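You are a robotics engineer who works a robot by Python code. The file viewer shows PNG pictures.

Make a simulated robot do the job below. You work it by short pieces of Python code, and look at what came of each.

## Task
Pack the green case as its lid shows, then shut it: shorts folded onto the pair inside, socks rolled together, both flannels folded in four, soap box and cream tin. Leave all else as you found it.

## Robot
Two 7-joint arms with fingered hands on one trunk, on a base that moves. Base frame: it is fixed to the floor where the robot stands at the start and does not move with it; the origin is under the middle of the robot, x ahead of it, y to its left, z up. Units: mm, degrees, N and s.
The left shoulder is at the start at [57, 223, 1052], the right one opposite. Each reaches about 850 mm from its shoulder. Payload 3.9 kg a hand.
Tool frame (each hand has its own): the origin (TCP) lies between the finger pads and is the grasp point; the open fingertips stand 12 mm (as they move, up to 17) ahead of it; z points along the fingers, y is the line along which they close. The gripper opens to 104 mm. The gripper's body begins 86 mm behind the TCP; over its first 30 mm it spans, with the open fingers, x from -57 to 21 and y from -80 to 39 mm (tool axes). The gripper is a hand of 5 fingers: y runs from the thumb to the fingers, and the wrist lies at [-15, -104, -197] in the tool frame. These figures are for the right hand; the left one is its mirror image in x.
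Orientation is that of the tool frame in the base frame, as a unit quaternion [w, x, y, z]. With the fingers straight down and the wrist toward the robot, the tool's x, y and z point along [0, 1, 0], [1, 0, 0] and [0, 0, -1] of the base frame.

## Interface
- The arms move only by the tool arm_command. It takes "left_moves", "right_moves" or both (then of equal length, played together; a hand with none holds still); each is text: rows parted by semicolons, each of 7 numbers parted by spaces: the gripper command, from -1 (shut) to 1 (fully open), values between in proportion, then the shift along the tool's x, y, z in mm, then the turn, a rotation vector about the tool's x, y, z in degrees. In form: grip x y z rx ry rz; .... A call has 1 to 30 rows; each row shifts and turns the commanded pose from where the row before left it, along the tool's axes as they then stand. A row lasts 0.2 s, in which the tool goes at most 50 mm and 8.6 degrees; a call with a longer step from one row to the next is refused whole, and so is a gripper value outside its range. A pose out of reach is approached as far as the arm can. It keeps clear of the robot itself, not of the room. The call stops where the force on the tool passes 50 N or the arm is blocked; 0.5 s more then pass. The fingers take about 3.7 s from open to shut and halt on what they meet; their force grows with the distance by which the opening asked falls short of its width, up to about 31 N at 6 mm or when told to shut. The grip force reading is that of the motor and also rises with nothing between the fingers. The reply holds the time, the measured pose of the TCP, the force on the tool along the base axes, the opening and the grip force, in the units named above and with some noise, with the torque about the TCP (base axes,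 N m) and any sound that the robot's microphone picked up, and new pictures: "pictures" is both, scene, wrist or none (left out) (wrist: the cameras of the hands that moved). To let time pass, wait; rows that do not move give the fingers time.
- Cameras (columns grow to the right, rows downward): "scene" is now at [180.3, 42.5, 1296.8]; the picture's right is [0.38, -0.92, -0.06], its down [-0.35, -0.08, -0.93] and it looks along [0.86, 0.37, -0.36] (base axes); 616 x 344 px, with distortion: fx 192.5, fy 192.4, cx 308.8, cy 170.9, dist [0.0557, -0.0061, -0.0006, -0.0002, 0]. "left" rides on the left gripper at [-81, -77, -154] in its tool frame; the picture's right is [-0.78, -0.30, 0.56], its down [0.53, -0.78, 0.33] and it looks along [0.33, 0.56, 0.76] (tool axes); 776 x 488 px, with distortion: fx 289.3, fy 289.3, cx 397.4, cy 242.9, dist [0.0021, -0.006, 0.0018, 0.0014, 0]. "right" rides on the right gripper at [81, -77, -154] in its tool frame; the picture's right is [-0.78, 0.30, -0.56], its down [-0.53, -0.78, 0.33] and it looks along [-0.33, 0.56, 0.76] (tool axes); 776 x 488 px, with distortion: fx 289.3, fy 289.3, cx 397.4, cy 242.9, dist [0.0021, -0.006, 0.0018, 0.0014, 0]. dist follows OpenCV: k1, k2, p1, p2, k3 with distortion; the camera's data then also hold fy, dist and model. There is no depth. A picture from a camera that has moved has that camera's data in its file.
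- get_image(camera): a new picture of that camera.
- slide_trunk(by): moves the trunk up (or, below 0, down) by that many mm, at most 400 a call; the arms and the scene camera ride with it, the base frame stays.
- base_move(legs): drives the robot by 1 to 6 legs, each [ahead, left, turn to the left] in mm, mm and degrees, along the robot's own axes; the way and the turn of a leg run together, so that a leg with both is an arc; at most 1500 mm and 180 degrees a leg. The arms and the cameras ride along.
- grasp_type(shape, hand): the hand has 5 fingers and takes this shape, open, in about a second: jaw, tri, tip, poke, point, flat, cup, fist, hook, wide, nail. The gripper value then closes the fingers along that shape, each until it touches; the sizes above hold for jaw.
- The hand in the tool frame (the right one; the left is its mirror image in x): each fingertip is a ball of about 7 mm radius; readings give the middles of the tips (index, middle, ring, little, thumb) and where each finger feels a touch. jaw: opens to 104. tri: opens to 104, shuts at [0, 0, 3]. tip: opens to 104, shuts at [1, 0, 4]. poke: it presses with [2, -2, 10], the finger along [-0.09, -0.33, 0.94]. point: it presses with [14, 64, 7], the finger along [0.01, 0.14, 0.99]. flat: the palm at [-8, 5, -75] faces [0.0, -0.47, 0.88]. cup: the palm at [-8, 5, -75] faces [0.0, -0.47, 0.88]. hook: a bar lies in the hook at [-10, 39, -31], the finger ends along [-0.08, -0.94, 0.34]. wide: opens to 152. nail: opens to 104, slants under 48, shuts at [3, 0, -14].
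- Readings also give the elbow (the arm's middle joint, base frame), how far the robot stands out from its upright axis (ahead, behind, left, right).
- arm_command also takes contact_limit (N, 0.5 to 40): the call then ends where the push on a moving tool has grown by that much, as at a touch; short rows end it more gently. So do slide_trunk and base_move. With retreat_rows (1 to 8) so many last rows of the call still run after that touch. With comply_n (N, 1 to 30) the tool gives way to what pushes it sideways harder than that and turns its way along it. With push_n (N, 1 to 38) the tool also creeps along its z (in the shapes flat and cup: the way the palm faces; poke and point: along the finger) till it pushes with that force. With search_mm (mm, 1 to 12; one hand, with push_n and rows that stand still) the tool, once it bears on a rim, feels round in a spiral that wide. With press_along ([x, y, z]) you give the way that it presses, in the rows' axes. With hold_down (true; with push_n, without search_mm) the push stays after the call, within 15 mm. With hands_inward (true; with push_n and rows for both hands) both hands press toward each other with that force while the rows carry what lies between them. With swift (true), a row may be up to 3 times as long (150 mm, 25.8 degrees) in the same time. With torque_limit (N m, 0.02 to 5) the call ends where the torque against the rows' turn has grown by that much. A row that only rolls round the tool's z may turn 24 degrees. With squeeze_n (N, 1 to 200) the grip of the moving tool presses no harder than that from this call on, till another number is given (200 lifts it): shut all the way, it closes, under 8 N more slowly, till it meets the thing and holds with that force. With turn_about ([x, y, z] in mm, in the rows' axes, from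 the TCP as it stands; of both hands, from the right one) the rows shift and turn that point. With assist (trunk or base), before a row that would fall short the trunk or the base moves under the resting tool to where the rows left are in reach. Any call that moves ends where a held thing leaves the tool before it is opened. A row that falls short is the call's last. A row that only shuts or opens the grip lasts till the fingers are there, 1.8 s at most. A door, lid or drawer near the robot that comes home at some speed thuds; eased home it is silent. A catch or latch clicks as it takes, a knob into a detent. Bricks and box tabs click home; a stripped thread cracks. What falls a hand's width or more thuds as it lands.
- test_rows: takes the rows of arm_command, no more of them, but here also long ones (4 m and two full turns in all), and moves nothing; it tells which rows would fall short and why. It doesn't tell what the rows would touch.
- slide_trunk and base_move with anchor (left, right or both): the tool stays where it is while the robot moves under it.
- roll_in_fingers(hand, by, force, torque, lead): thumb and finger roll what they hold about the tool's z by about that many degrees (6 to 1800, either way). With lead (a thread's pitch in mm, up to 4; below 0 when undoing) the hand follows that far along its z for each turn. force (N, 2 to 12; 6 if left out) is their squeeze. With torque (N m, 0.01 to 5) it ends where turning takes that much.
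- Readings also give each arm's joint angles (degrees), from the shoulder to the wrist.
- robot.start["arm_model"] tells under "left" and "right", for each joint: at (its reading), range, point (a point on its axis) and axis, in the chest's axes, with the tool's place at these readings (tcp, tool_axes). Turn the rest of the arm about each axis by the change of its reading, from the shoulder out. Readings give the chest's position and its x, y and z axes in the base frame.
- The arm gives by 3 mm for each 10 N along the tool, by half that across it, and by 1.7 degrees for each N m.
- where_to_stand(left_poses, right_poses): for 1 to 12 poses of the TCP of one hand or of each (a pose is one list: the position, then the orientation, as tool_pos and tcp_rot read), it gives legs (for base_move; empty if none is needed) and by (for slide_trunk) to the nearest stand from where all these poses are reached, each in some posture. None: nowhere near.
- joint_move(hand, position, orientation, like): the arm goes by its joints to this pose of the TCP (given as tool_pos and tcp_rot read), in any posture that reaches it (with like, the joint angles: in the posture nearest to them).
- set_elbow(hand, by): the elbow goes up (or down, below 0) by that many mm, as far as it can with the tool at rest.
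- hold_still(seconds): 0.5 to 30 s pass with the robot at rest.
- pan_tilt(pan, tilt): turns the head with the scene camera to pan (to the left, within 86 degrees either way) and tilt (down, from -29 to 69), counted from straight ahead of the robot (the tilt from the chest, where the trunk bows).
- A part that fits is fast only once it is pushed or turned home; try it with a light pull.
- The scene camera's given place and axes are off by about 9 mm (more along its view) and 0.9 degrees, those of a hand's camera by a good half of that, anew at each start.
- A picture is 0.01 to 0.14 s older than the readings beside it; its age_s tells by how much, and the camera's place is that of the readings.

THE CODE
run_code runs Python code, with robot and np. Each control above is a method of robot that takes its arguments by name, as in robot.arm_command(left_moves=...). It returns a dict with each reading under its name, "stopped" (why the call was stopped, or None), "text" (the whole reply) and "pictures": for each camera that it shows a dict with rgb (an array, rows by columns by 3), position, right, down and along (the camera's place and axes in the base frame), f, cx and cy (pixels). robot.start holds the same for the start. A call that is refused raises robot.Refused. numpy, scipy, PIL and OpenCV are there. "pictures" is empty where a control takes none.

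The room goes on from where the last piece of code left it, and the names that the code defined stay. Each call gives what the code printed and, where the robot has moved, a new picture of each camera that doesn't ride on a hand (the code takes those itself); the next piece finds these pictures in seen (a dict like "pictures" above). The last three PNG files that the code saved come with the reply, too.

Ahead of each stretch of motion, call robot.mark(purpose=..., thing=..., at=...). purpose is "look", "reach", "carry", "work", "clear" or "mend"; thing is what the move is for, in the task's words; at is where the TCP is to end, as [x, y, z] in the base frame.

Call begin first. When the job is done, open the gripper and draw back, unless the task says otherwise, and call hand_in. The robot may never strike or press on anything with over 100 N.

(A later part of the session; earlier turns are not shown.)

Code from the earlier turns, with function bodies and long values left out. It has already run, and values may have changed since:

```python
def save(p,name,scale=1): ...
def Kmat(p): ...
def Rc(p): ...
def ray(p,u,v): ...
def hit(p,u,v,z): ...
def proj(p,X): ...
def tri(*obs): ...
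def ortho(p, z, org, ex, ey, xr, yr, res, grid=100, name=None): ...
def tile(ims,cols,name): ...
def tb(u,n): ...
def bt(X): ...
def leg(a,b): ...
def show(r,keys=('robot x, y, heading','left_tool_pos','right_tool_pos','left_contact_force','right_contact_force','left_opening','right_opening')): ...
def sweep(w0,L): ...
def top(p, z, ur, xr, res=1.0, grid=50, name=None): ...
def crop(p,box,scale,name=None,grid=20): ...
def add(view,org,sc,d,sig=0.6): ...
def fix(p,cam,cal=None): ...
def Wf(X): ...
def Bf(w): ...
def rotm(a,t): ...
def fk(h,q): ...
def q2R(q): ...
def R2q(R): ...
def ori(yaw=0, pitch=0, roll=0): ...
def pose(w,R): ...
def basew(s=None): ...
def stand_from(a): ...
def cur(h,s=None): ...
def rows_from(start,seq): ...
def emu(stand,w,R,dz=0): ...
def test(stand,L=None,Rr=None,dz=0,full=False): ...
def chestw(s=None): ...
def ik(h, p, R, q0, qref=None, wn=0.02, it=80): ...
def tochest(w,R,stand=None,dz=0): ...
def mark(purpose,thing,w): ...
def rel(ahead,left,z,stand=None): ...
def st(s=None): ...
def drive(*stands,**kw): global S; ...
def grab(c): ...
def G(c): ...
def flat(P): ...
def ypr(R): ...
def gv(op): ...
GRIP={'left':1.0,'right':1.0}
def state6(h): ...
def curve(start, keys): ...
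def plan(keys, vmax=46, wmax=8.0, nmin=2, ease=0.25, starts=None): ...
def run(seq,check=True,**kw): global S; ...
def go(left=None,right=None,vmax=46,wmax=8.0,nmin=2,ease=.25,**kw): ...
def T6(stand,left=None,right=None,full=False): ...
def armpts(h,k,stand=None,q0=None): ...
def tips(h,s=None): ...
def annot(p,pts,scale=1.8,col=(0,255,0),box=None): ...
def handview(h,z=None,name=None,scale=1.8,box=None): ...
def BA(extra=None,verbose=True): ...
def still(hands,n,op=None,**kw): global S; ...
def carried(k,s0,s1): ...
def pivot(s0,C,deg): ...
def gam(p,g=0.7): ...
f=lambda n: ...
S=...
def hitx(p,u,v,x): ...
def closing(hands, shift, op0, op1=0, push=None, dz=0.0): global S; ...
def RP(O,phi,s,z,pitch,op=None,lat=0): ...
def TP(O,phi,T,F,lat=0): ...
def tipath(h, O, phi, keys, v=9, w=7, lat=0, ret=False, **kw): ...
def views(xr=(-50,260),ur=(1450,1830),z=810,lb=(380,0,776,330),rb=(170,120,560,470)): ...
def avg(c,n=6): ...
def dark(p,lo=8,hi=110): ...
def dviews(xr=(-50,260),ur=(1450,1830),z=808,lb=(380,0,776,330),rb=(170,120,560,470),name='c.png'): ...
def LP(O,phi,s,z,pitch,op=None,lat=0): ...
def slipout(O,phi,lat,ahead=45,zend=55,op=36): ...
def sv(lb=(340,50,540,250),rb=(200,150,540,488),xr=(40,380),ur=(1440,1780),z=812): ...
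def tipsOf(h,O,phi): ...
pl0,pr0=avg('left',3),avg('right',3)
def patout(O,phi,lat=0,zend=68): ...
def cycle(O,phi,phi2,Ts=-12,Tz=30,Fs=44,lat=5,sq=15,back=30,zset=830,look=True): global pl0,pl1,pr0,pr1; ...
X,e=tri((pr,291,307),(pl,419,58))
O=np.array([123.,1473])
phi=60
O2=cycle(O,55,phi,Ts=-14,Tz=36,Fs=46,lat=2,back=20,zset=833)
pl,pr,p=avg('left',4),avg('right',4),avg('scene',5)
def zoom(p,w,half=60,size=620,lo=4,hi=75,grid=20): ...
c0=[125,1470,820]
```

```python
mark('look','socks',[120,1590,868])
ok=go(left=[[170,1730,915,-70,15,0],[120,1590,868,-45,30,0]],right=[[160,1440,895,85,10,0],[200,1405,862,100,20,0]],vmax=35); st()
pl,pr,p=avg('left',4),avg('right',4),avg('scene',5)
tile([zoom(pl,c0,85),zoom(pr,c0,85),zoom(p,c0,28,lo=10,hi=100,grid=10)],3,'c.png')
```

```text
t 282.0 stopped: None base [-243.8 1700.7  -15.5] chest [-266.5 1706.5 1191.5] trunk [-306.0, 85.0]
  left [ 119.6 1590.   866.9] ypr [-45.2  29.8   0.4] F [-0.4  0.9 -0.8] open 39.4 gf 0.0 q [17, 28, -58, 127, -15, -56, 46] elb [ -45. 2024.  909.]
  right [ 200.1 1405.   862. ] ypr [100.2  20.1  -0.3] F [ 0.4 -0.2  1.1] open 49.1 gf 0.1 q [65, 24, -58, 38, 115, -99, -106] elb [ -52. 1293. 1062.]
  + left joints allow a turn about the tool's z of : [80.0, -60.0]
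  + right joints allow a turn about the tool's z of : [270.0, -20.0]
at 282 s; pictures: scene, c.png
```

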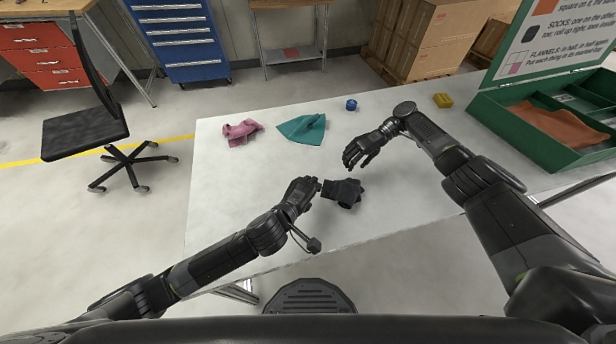

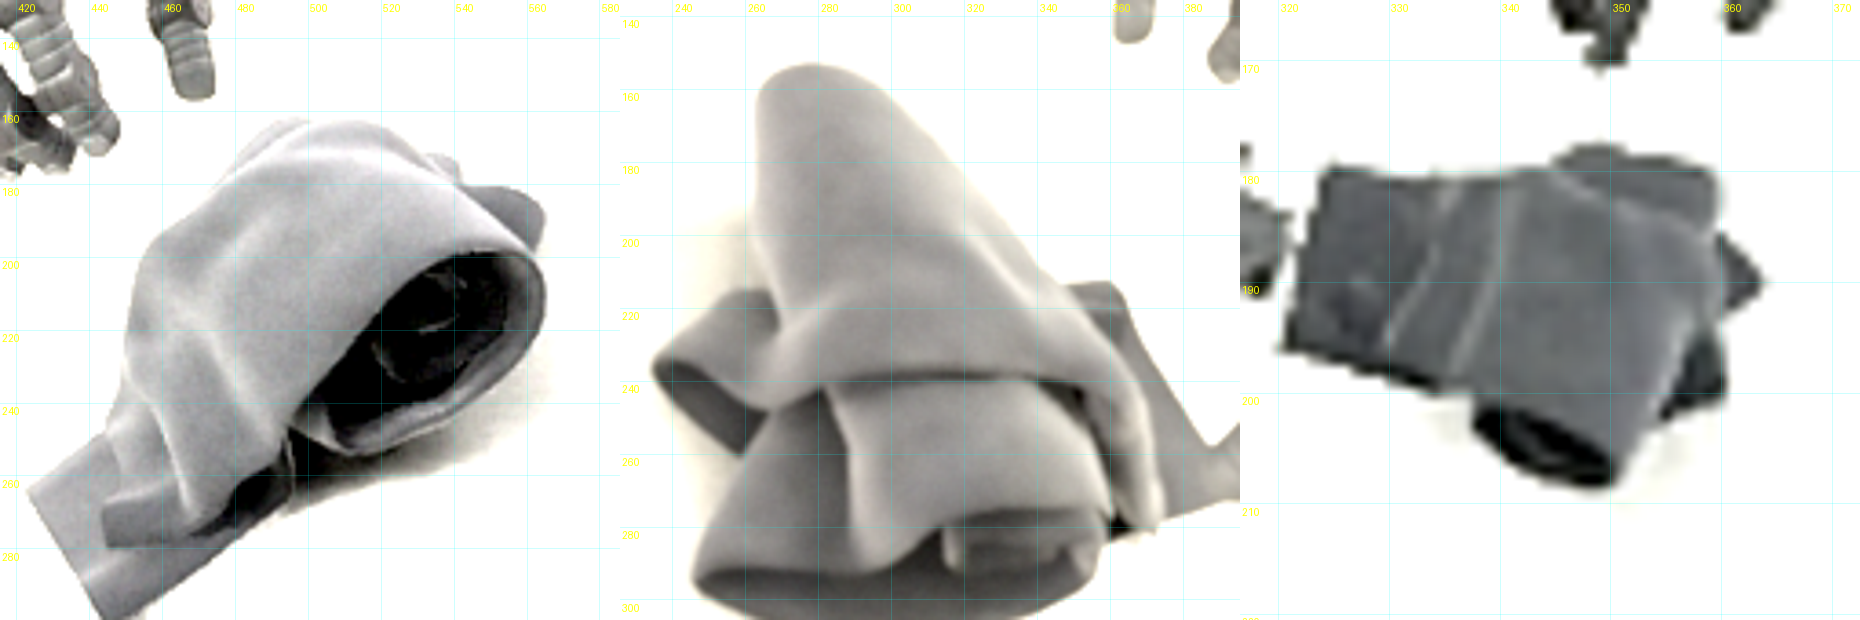

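```python
pl,pr=avg('left',16),avg('right',10)
tile([crop(dark(pl,0,28),(480,185,580,285),8,grid=0),crop(dark(pr,2,60),(220,170,410,360),4.2,grid=0)],2,'c.png')
```

```text
at 282 s; pictures: c.png
```

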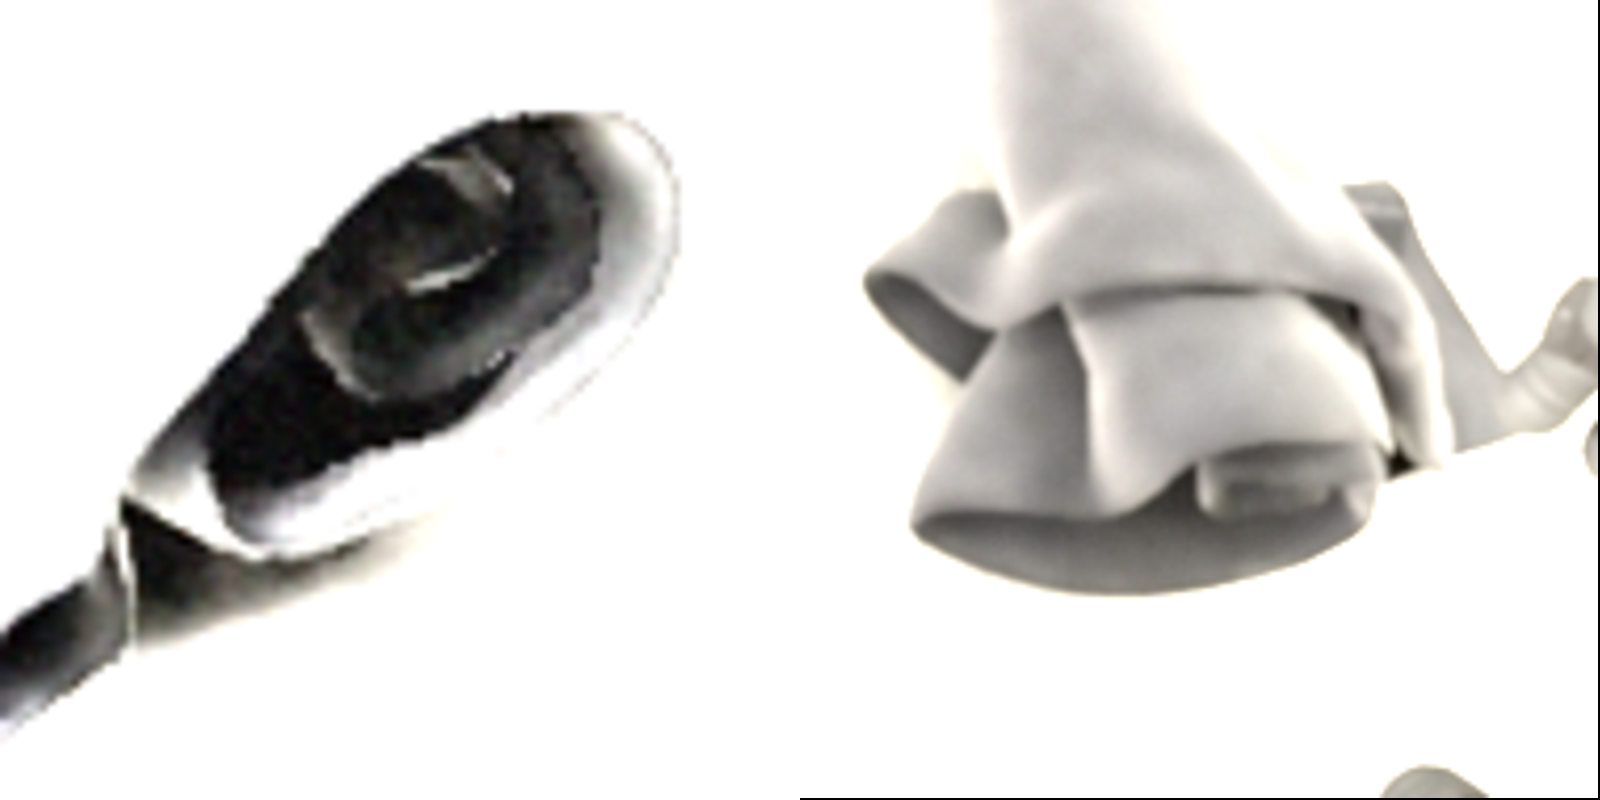

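```python
O=np.array([118.,1460]); phi=52; LAT=-10
mark('reach','socks',RP(O,phi,0,826,0,lat=LAT)[:3])
k1=TP(O,phi,(-60,78),(46,80),LAT); k2=TP(O,phi,(-60,10),(46,13),LAT); print(np.round(k2,1))
go(left=[[140,1680,915,-45,15,0],[190,1790,980,-40,0,0]],right=[[165,1430,895,78,8,0,92],k1],vmax=35)
go(right=[k2],vmax=16); st()
tipath('right',O,phi,[(-60,10,46,13),(-38,10,34,13),(-24,15,24,19),(-19,19,18,25)],v=6,lat=LAT)
still(['right'],2,op=0,squeeze_n=10); st()
pr0=avg('right',3)
mark('carry','socks',[320,235,835])
O2=state6('right')[:2].copy()
go(right=[RP(O2,phi,0,875,0),RP(O2,60,40,930,-15)],vmax=20); st()
pl,pr,p=avg('left',3),avg('right',3),avg('scene',4); c0=cur('right')[0]
tile([crop(dark(pr0,4,75),(220,200,480,460),1.8,grid=0),crop(dark(pr,4,75),(220,200,480,460),1.8,grid=0),zoom(pl,c0,70,468,grid=0,hi=90),zoom(p,c0,35,468,lo=10,hi=100,grid=0)],4,'c.png')
```

```text
[ 121.5 1448.2  815.2   52.     1.6    0.    91. ]
t 286.8 stopped: None base [-243.8 1700.7  -15.5] chest [-266.8 1707.4 1190.6] trunk [-306.0, 85.0]
  left [ 189.6 1790.2  979.2] ypr [-39.9   0.2  -0.1] F [ 0.1 -0.  -0.5] open 39.4 gf 0.1 q [44, 58, -36, 132, 58, -82, 34] elb [  33. 2138. 1064.]
  right [ 121.3 1448.8  815.3] ypr [52.   1.7  0. ] F [ 0.4 -0.2  1.4] open 90.5 gf 0.1 q [51, 52, -70, 105, 78, -47, -24] elb [-193. 1199. 1054.]
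  + right joints allow a turn about the tool's z of : [110.0, -170.0]
t 291.5 stopped: None base [-243.8 1700.7  -15.5] chest [-266.7 1707.2 1190.6] trunk [-306.0, 85.0]
  left [ 189.6 1790.2  979. ] ypr [-39.9   0.1  -0.2] F [ 0.   0.1 -0.4] open 39.4 gf 0.1 q [44, 58, -36, 132, 58, -82, 34] elb [  33. 2138. 1064.]
  right [ 125.1 1452.9  825.4] ypr [52.1  8.8 -0.1] F [ 0.3 -0.4  0.2] open 18.9 gf 9.4 q [48, 54, -67, 105, 84, -41, -31] elb [-209. 1195. 1052.]
  + left_mean force : [-0.05, -0.05, -0.39]
  + right_mean force : [-0.46, 0.18, 0.21]
  + right joints allow a turn about the tool's z of : [120.0, -170.0]
t 293.7 stopped: None base [-243.8 1700.7  -15.5] chest [-266.  1707.8 1190.6] trunk [-306.0, 85.0]
  left [ 190.3 1790.7  978.7] ypr [-39.9   0.1  -0.2] F [ 0.3 -0.1 -0.4] open 39.4 gf 0.1 q [44, 58, -36, 132, 58, -82, 34] elb [  32. 2137. 1064.]
  right [ 145.3 1487.2  930.2] ypr [ 59.6 -14.8  -0.3] F [ 0.4  0.5 -0.8] open 16.5 gf 9.8 q [71, 38, -70, 103, 81, -78, -14] elb [ -91. 1235. 1102.]
  + right joints allow a turn about the tool's z of : [190.0, -160.0]
at 295 s; pictures: scene, c.png
```

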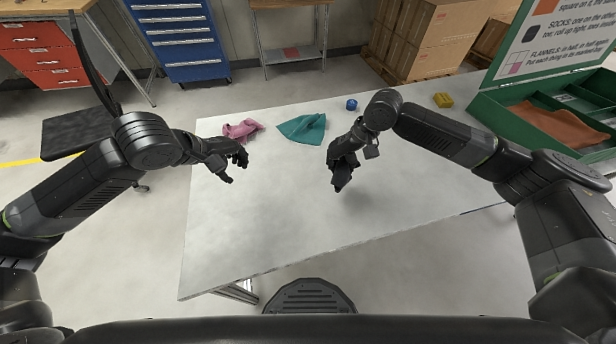

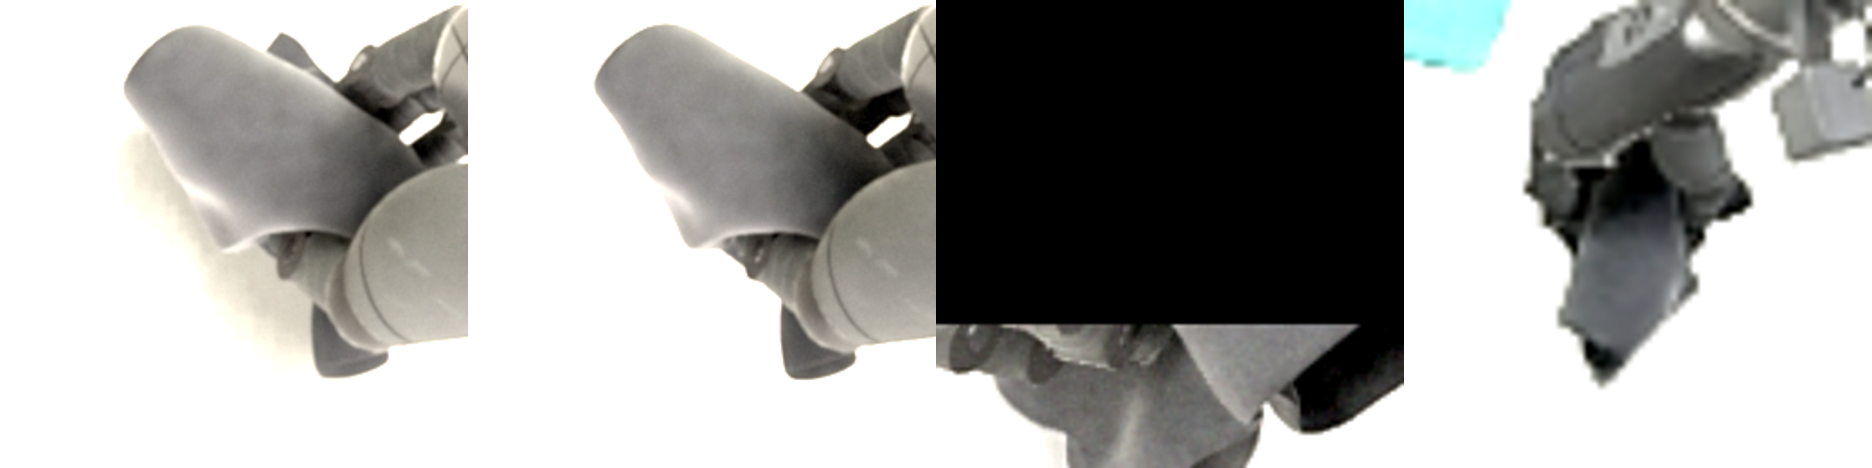

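```python
for s_ in ([-220,420,15],[-210,470,15],[-200,400,10],[-220,380,20]):
    print(s_,T6(s_,[[140,620,980,-60,0,0]]*4,[[325,215,980,88,-25,0],[325,215,870,90,-55,0],[325,235,832,90,-60,0],[325,270,900,90,-40,0]],True))
    print(armpts('right',[325,235,832,90,-60,0],s_))
```

```text
[-220, 420, 15] every row is in reach
(array([ 74.,  33., -91.,  71.,  66., -95., -34.]), np.float64(0.0), array([[ 158.,  125., 1101.],
       [ 340.,  354., 1021.],
       [ 340.,  332.,  970.]]))
[-210, 470, 15] every row is in reach
(array([ 73.,  41., -90.,  78.,  65., -94., -35.]), np.float64(0.0), array([[ 153.,  130., 1104.],
       [ 340.,  354., 1021.],
       [ 340.,  332.,  970.]]))
[-200, 400, 10] every row is in reach
(array([ 74.,  24., -92.,  69.,  66., -95., -32.]), np.float64(0.0), array([[ 163.,  120., 1098.],
       [ 340.,  354., 1021.],
       [ 340.,  332.,  970.]]))
[-220, 380, 20] every row is in reach
(array([ 73.,  34., -90.,  74.,  67., -96., -29.]), np.float64(0.0), array([[ 180.,  109., 1100.],
       [ 340.,  354., 1021.],
       [ 340.,  332.,  970.]]))
at 297 s; pictures: scene
```

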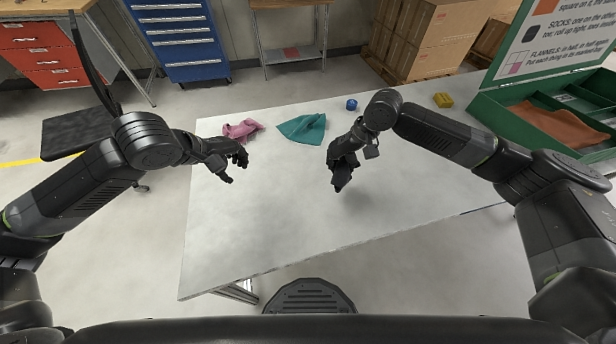

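```python
st()
import inspect
```

```text
t 293.7 stopped: None base [-243.8 1700.7  -15.5] chest [-266.  1707.8 1190.6] trunk [-306.0, 85.0]
  left [ 190.3 1790.7  978.7] ypr [-39.9   0.1  -0.2] F [ 0.3 -0.1 -0.4] open 39.4 gf 0.1 q [44, 58, -36, 132, 58, -82, 34] elb [  32. 2137. 1064.]
  right [ 145.3 1487.2  930.2] ypr [ 59.6 -14.8  -0.3] F [ 0.4  0.5 -0.8] open 16.5 gf 9.8 q [71, 38, -70, 103, 81, -78, -14] elb [ -91. 1235. 1102.]
  + right joints allow a turn about the tool's z of : [190.0, -160.0]
at 297 s; pictures: none, as the robot has not moved
```

```python
s0=basew(); s1=np.array([-220,420,15.])
kr=carried([310,235,1000,88,-25,0],s1,s0); kl=carried([140,620,1000,-60,0,0],s1,s0)
print(np.round(kr),np.round(kl))
mark('carry','socks',[325,235,832])
r=go(left=[kl],right=[kr]); st()
if r is not False and S['stopped'] is None:
    drive(s1); print(S['stopped']); st()
    p=G('scene'); save(p,'s.png',2)
    q=G('right'); save(q,'r.png',1.3)
    q=G('left'); save(q,'l.png',1.3)
```

```text
[ 119. 1273. 1000.   58.  -25.    0.] [ 168. 1691. 1000.  -90.    0.    0.]
t 300.0 stopped: None base [-243.8 1700.7  -15.5] chest [-266.4 1706.2 1192.5] trunk [-306.0, 85.0]
  left [ 167.5 1690.  1000.6] ypr [-90.6  -0.3   0.1] F [-0.4  0.2 -0.4] open 39.4 gf 0.1 q [57, 40, -44, 115, 82, -84, -13] elb [  96. 2047. 1056.]
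  right [ 119.3 1271.4  999.2] ypr [ 57.6 -24.9   0.3] F [ 0.5  0.9 -1. ] open 16.2 gf 9.5 q [78, 54, -65, 90, 90, -94, -38] elb [-161. 1182. 1154.]
  + left joints allow a turn about the tool's z of : [170.0, -160.0]
  + right joints allow a turn about the tool's z of : [200.0, -130.0]
None
t 307.3 stopped: None base [-224.2  422.2   15.1] chest [-243.3  415.4 1192.5] trunk [-307.0, 84.0]
  left [ 139.4  620.4 1000.2] ypr [-60.5  -0.3   0. ] F [-0.   0.1 -0.5] open 39.4 gf 0.0 q [57, 40, -44, 115, 82, -84, -14] elb [-102.  892. 1056.]
  right [309.2 233.9 999.4] ypr [ 87.7 -24.9   0. ] F [-0.2  0.7 -0.7] open 16.2 gf 9.8 q [78, 54, -65, 90, 90, -94, -38] elb [ 112.   14. 1154.]
at 308 s; pictures: scene, s.png, r.png, l.png
```

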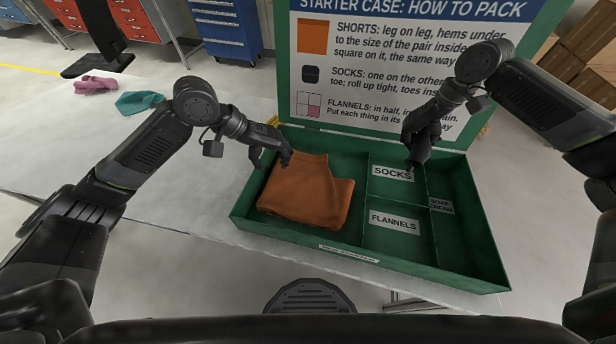

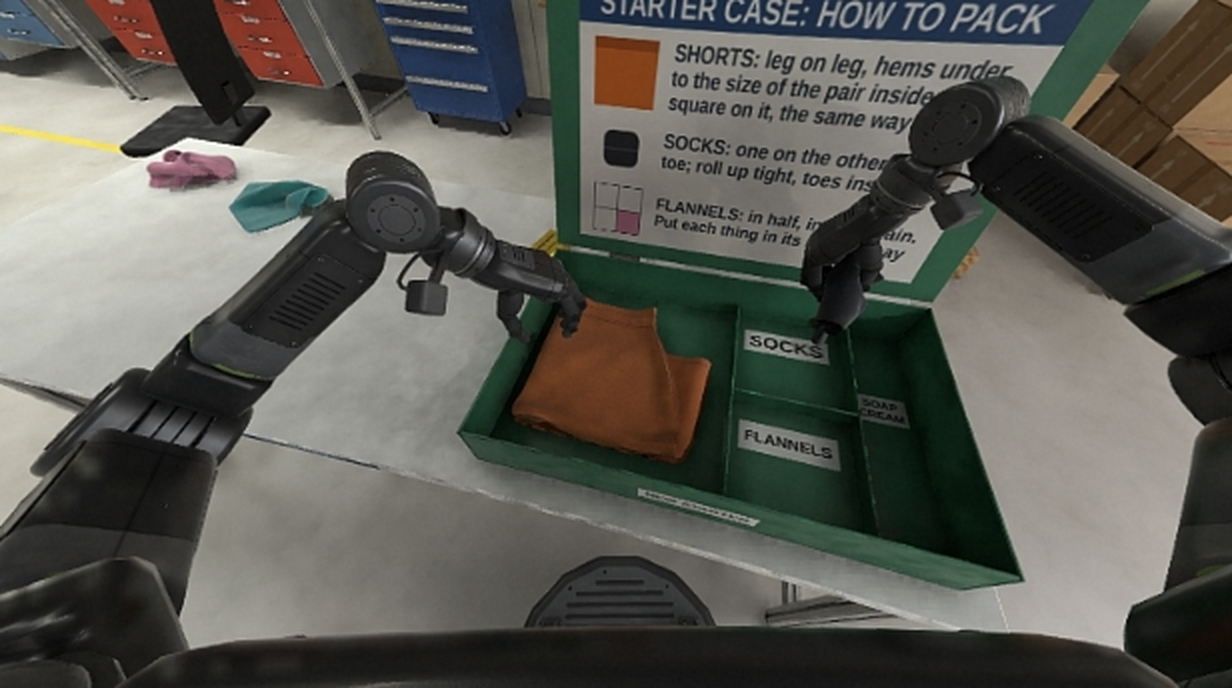

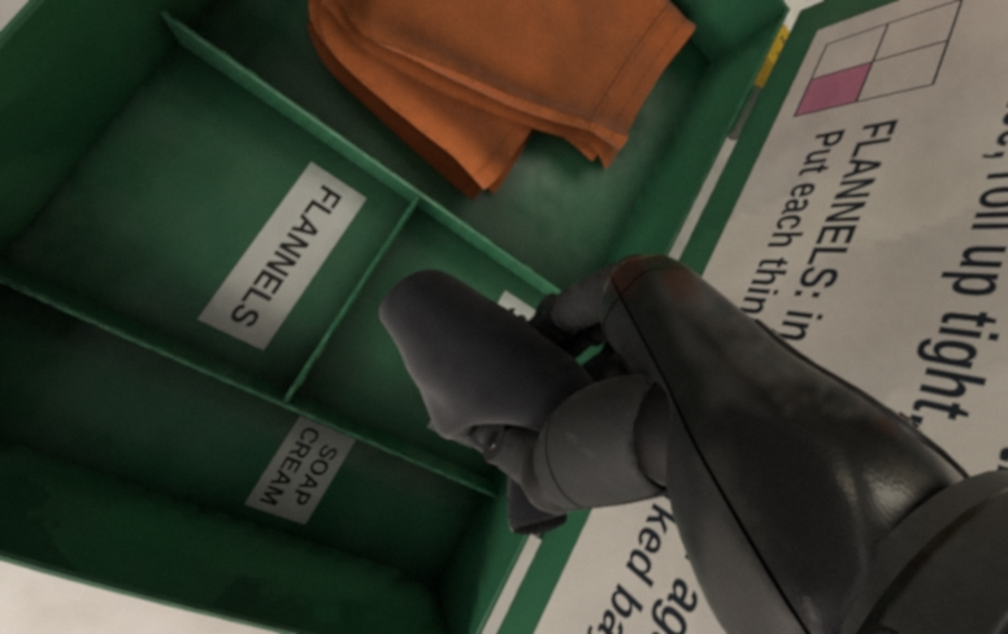

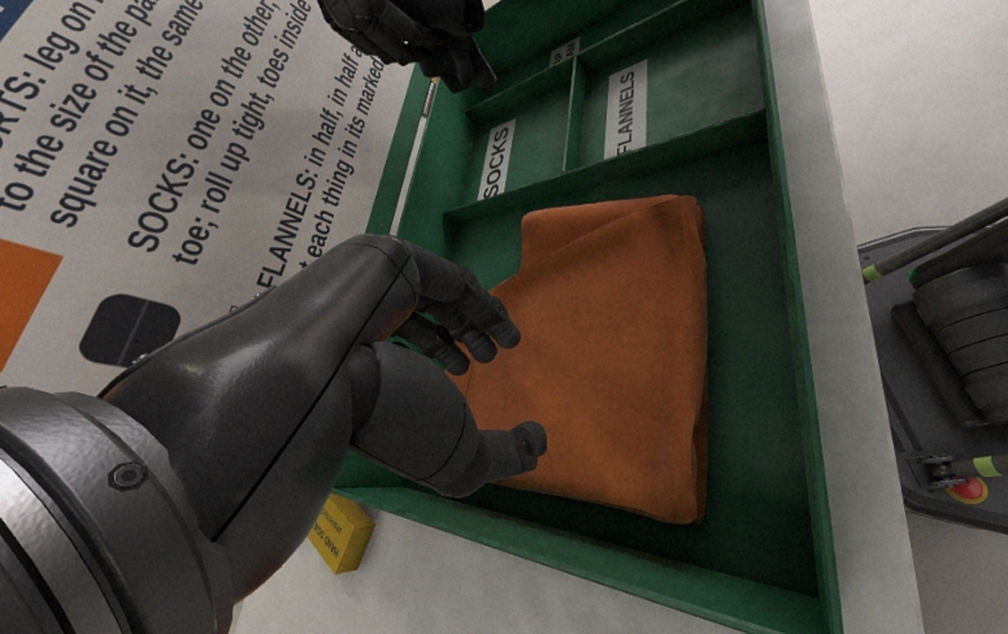

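```python
ps=avg('scene',8); pr=avg('right',6); pl=avg('left',6)
c=cur('right')[0]
tile([zoom(ps,c-[0,0,15],45,620,4,90),zoom(pr,c+[-30,0,-10],150,620,4,110),zoom(pl,c+[0,0,-10],90,620,4,90)],3,'z.png')
print(tips('right') if False else np.round(Wf(tips('right'))))
top(G('right'),838,(20,400),(0,450),0.6,50,'t.png')
```

```text
[[ 877.    6.  989.]
 [ 862.   16.  991.]
 [ 848.   26.  995.]
 [ 832.   28. 1005.]
 [ 885.   29. 1003.]]
at 309 s; pictures: z.png, t.png
```

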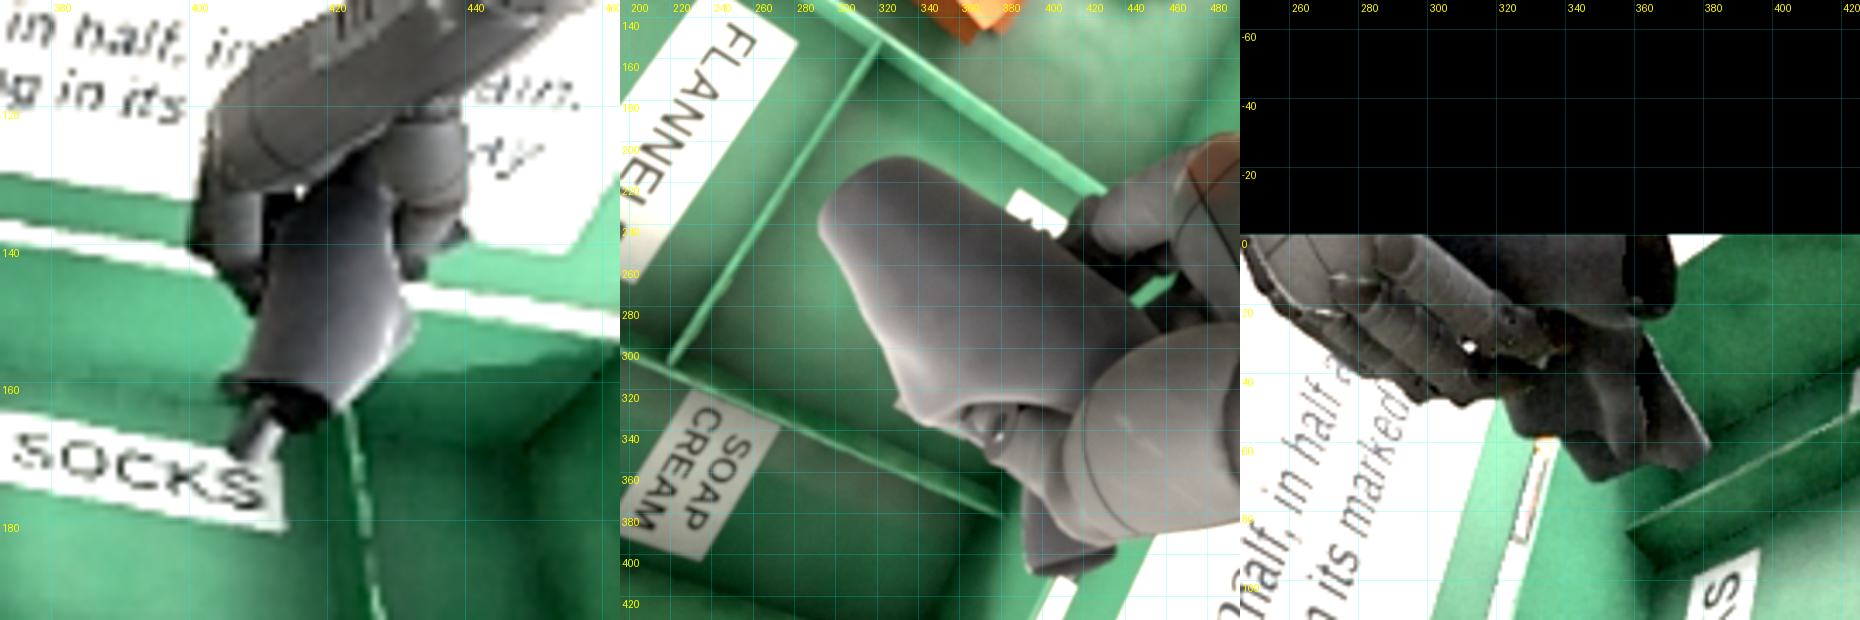

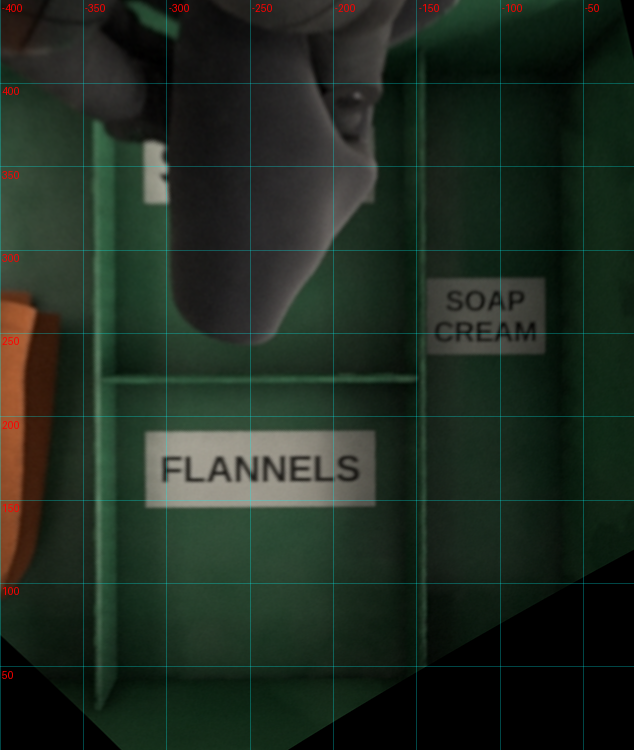

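```python
mark('carry','socks',[322,232,835])
r=go(right=[[320,210,900,90,-47,0],[322,212,858,90,-54,0],[322,232,835,90,-56,0]],vmax=30); st()
ps=avg('scene',8); pr=avg('right',6); pl=avg('left',6)
c=cur('right')[0]
tile([zoom(ps,c-[0,0,0],45,620,4,90),zoom(pr,c+[-30,0,-10],150,620,4,110),zoom(pl,c+[0,0,-10],90,620,4,90)],3,'z.png')
```

```text
t 310.9 stopped: None base [-224.2  422.2   15.1] chest [-243.1  415.2 1192.3] trunk [-307.0, 84.0]
  left [ 139.2  620.1 1000.5] ypr [-60.5  -0.4   0.1] F [-0.1 -0.  -0.4] open 39.4 gf 0.0 q [57, 40, -44, 116, 82, -84, -13] elb [-102.  892. 1056.]
  right [321.6 231.9 835.1] ypr [ 89.8 -55.9  -0.1] F [-0.6  2.3 -1.4] open 16.2 gf 10.2 q [71, 36, -84, 75, 64, -95, -35] elb [ 147.  107. 1094.]
  + right joints allow a turn about the tool's z of : [100.0, -60.0]
at 311 s; pictures: scene, z.png
```

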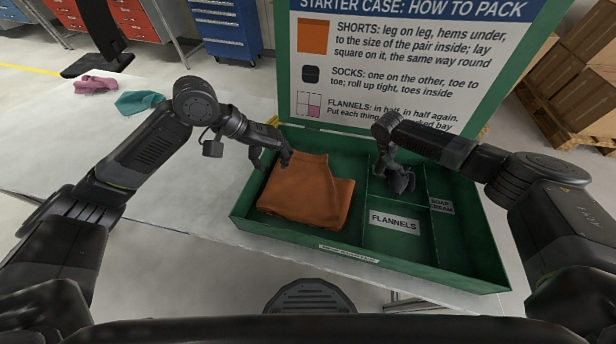

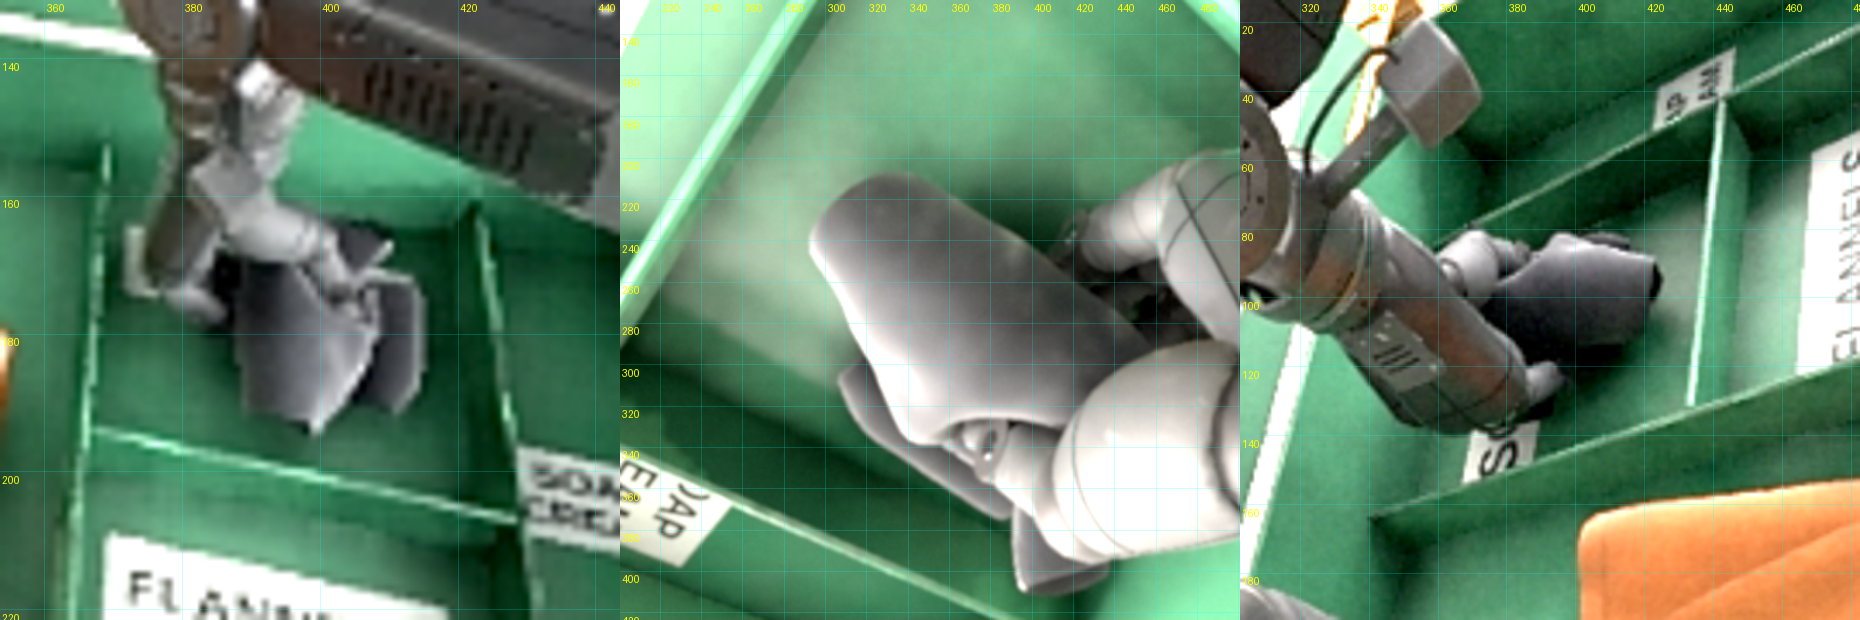

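```python
mark('clear','socks',[322,290,930])
p0,R0=cur('right')
n=7; rows=[]
for i in range(n):
    op=16+(62-16)*(i+1)/n
    rows.append(f'{gv(op):.3f} 0 {-20/n:.2f} {2/n:.2f} 0 0 0')
GRIP['right']=gv(62)
S=robot.arm_command(right_moves='; '.join(rows),squeeze_n=200); st()
ps=avg('scene',8); pr=avg('right',6); pl=avg('left',6)
c=np.array([322,232,830])
tile([zoom(ps,c-[0,0,0],45,620,4,90),zoom(pr,c+[-30,0,-10],150,620,4,110),zoom(pl,c+[0,0,-10],90,620,4,90)],3,'z.png')
print(np.round(tips('right')))
```

```text
t 312.9 stopped: None base [-224.2  422.2   15.1] chest [-243.1  415.2 1192.2] trunk [-307.0, 84.0]
  left [ 139.5  620.1 1000.3] ypr [-60.5  -0.4   0.1] F [-0.1  0.2 -0.3] open 39.4 gf 0.2 q [57, 40, -44, 116, 82, -84, -13] elb [-102.  892. 1056.]
  right [322.  219.  850.7] ypr [ 89.8 -55.9  -0.1] F [-0.1  2.3 -1.3] open 60.8 gf 0.0 q [72, 38, -83, 77, 65, -96, -36] elb [ 145.   94. 1102.]
  + right joints allow a turn about the tool's z of : [100.0, -60.0]
[[316. 237. 817.]
 [333. 237. 817.]
 [350. 241. 819.]
 [364. 251. 825.]
 [322. 196. 881.]]
at 313 s; pictures: scene, z.png
```

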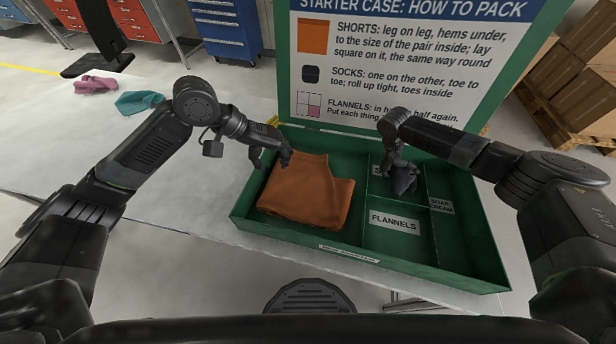

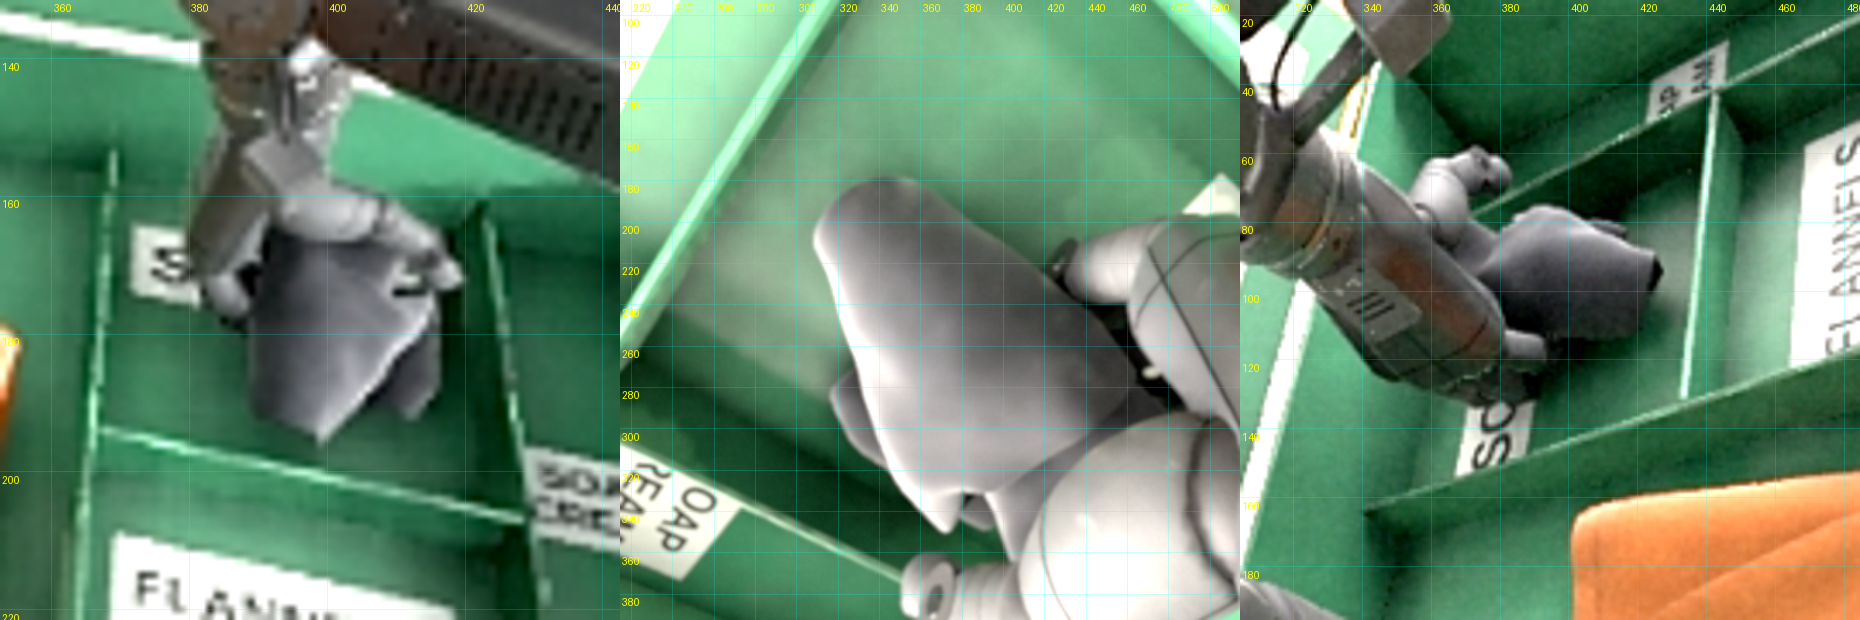

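```python
r=go(right=[[322,258,863,90,-52,0,66],[320,280,905,89,-44,0,62],[295,262,1000,86,-25,0,45]],vmax=24); st()
ps=avg('scene',8); pr=avg('right',6); pl=avg('left',6)
c=np.array([322,215,830])
tile([zoom(ps,c-[0,0,0],45,620,4,90),zoom(pr,c,80,620,4,110),zoom(pl,c,70,620,4,90)],3,'z.png')
save(G('right'),'r.png',1.3)
```

```text
t 315.9 stopped: None base [-224.2  422.2   15.1] chest [-243.3  414.9 1192.5] trunk [-307.0, 84.0]
  left [ 139.5  619.9 1000.2] ypr [-60.5  -0.3   0. ] F [ 0.2 -0.  -0.3] open 39.4 gf 0.0 q [57, 40, -44, 115, 82, -84, -14] elb [-102.  892. 1056.]
  right [ 295.4  261.5 1000.1] ypr [ 86.4 -25.    0.1] F [ 0.2  1.  -0.3] open 45.1 gf 0.2 q [77, 52, -63, 94, 88, -96, -32] elb [ 119.   26. 1145.]
  + right joints allow a turn about the tool's z of : [200.0, -130.0]
at 316 s; pictures: scene, z.png, r.png
```

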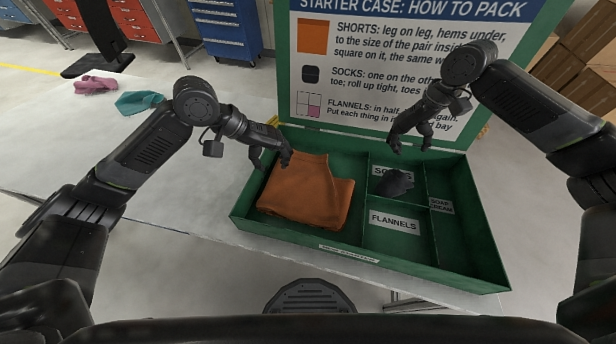

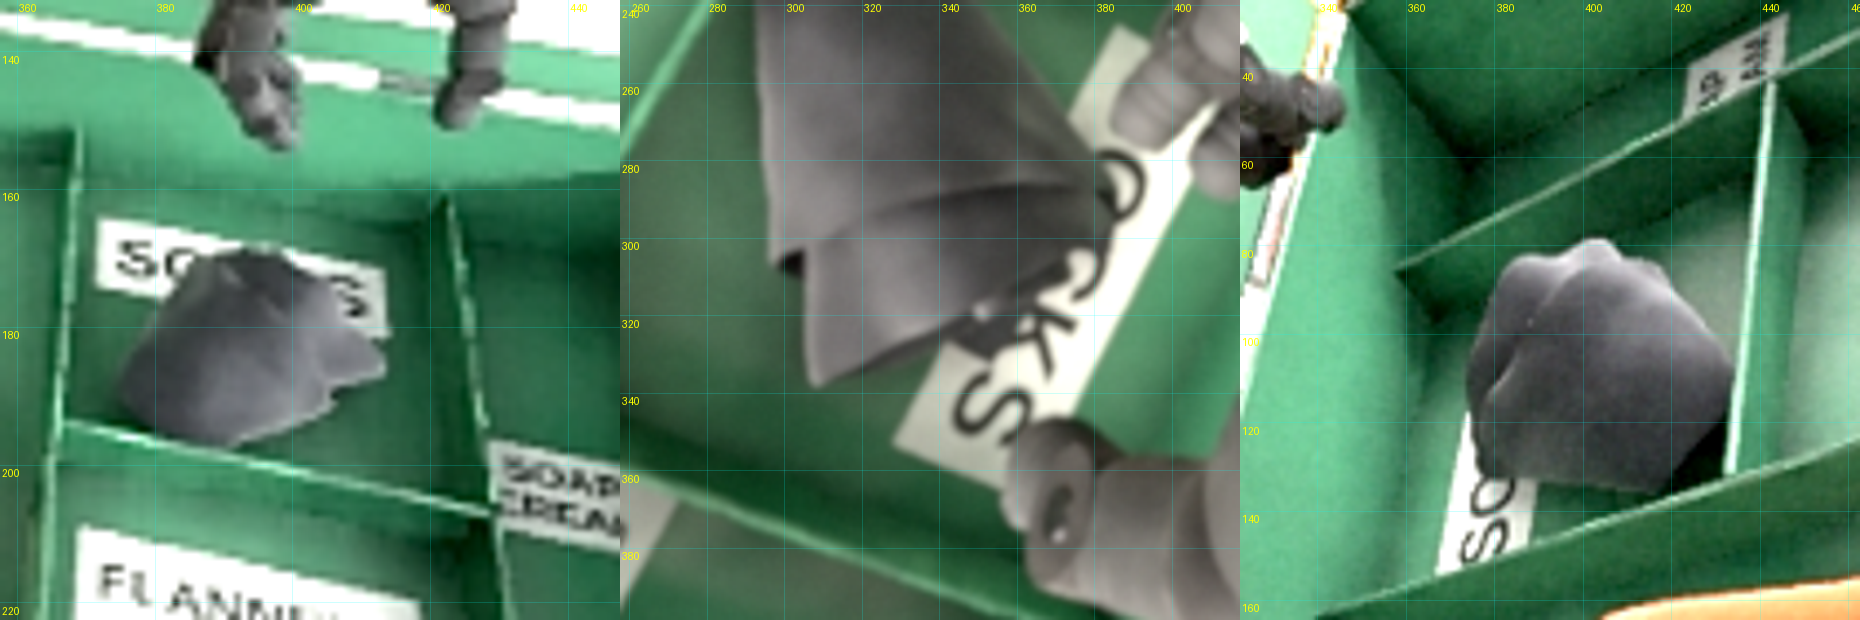

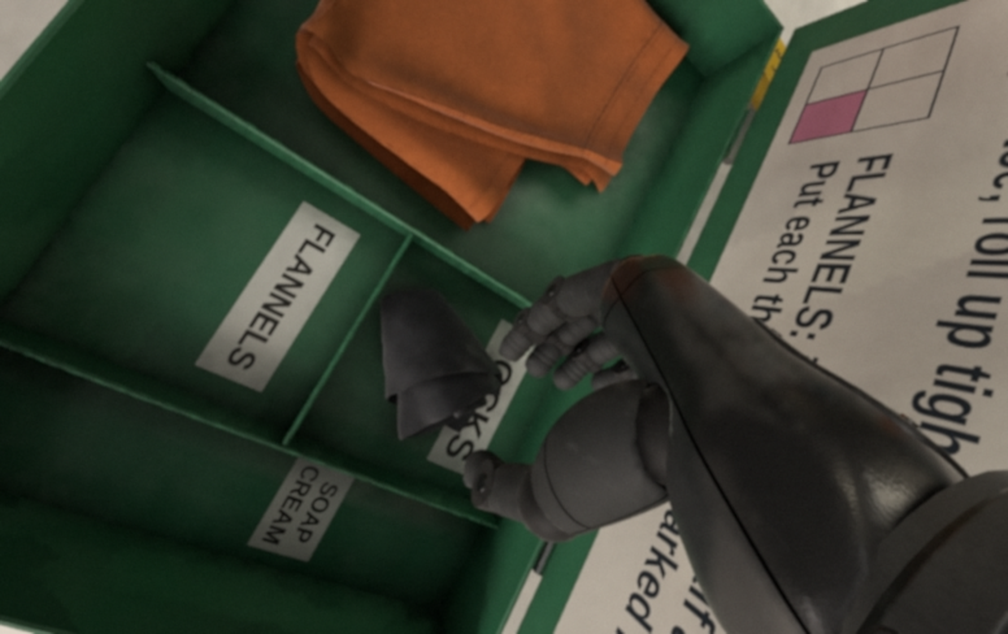

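```python
pr=avg('right',10); pl=avg('left',10); ps=avg('scene',10)
ims=[top(dark(p,4,110),830,(140,350),(200,420),0.35,20) for p in (pr,pl,ps)]
tile(ims,3,'t.png')
c=np.array([300,250,830])
tile([zoom(pr,c,75,900,4,100,0),zoom(pl,c,50,900,4,90,0)],2,'z.png')
```

```text
at 316 s; pictures: t.png, z.png
```

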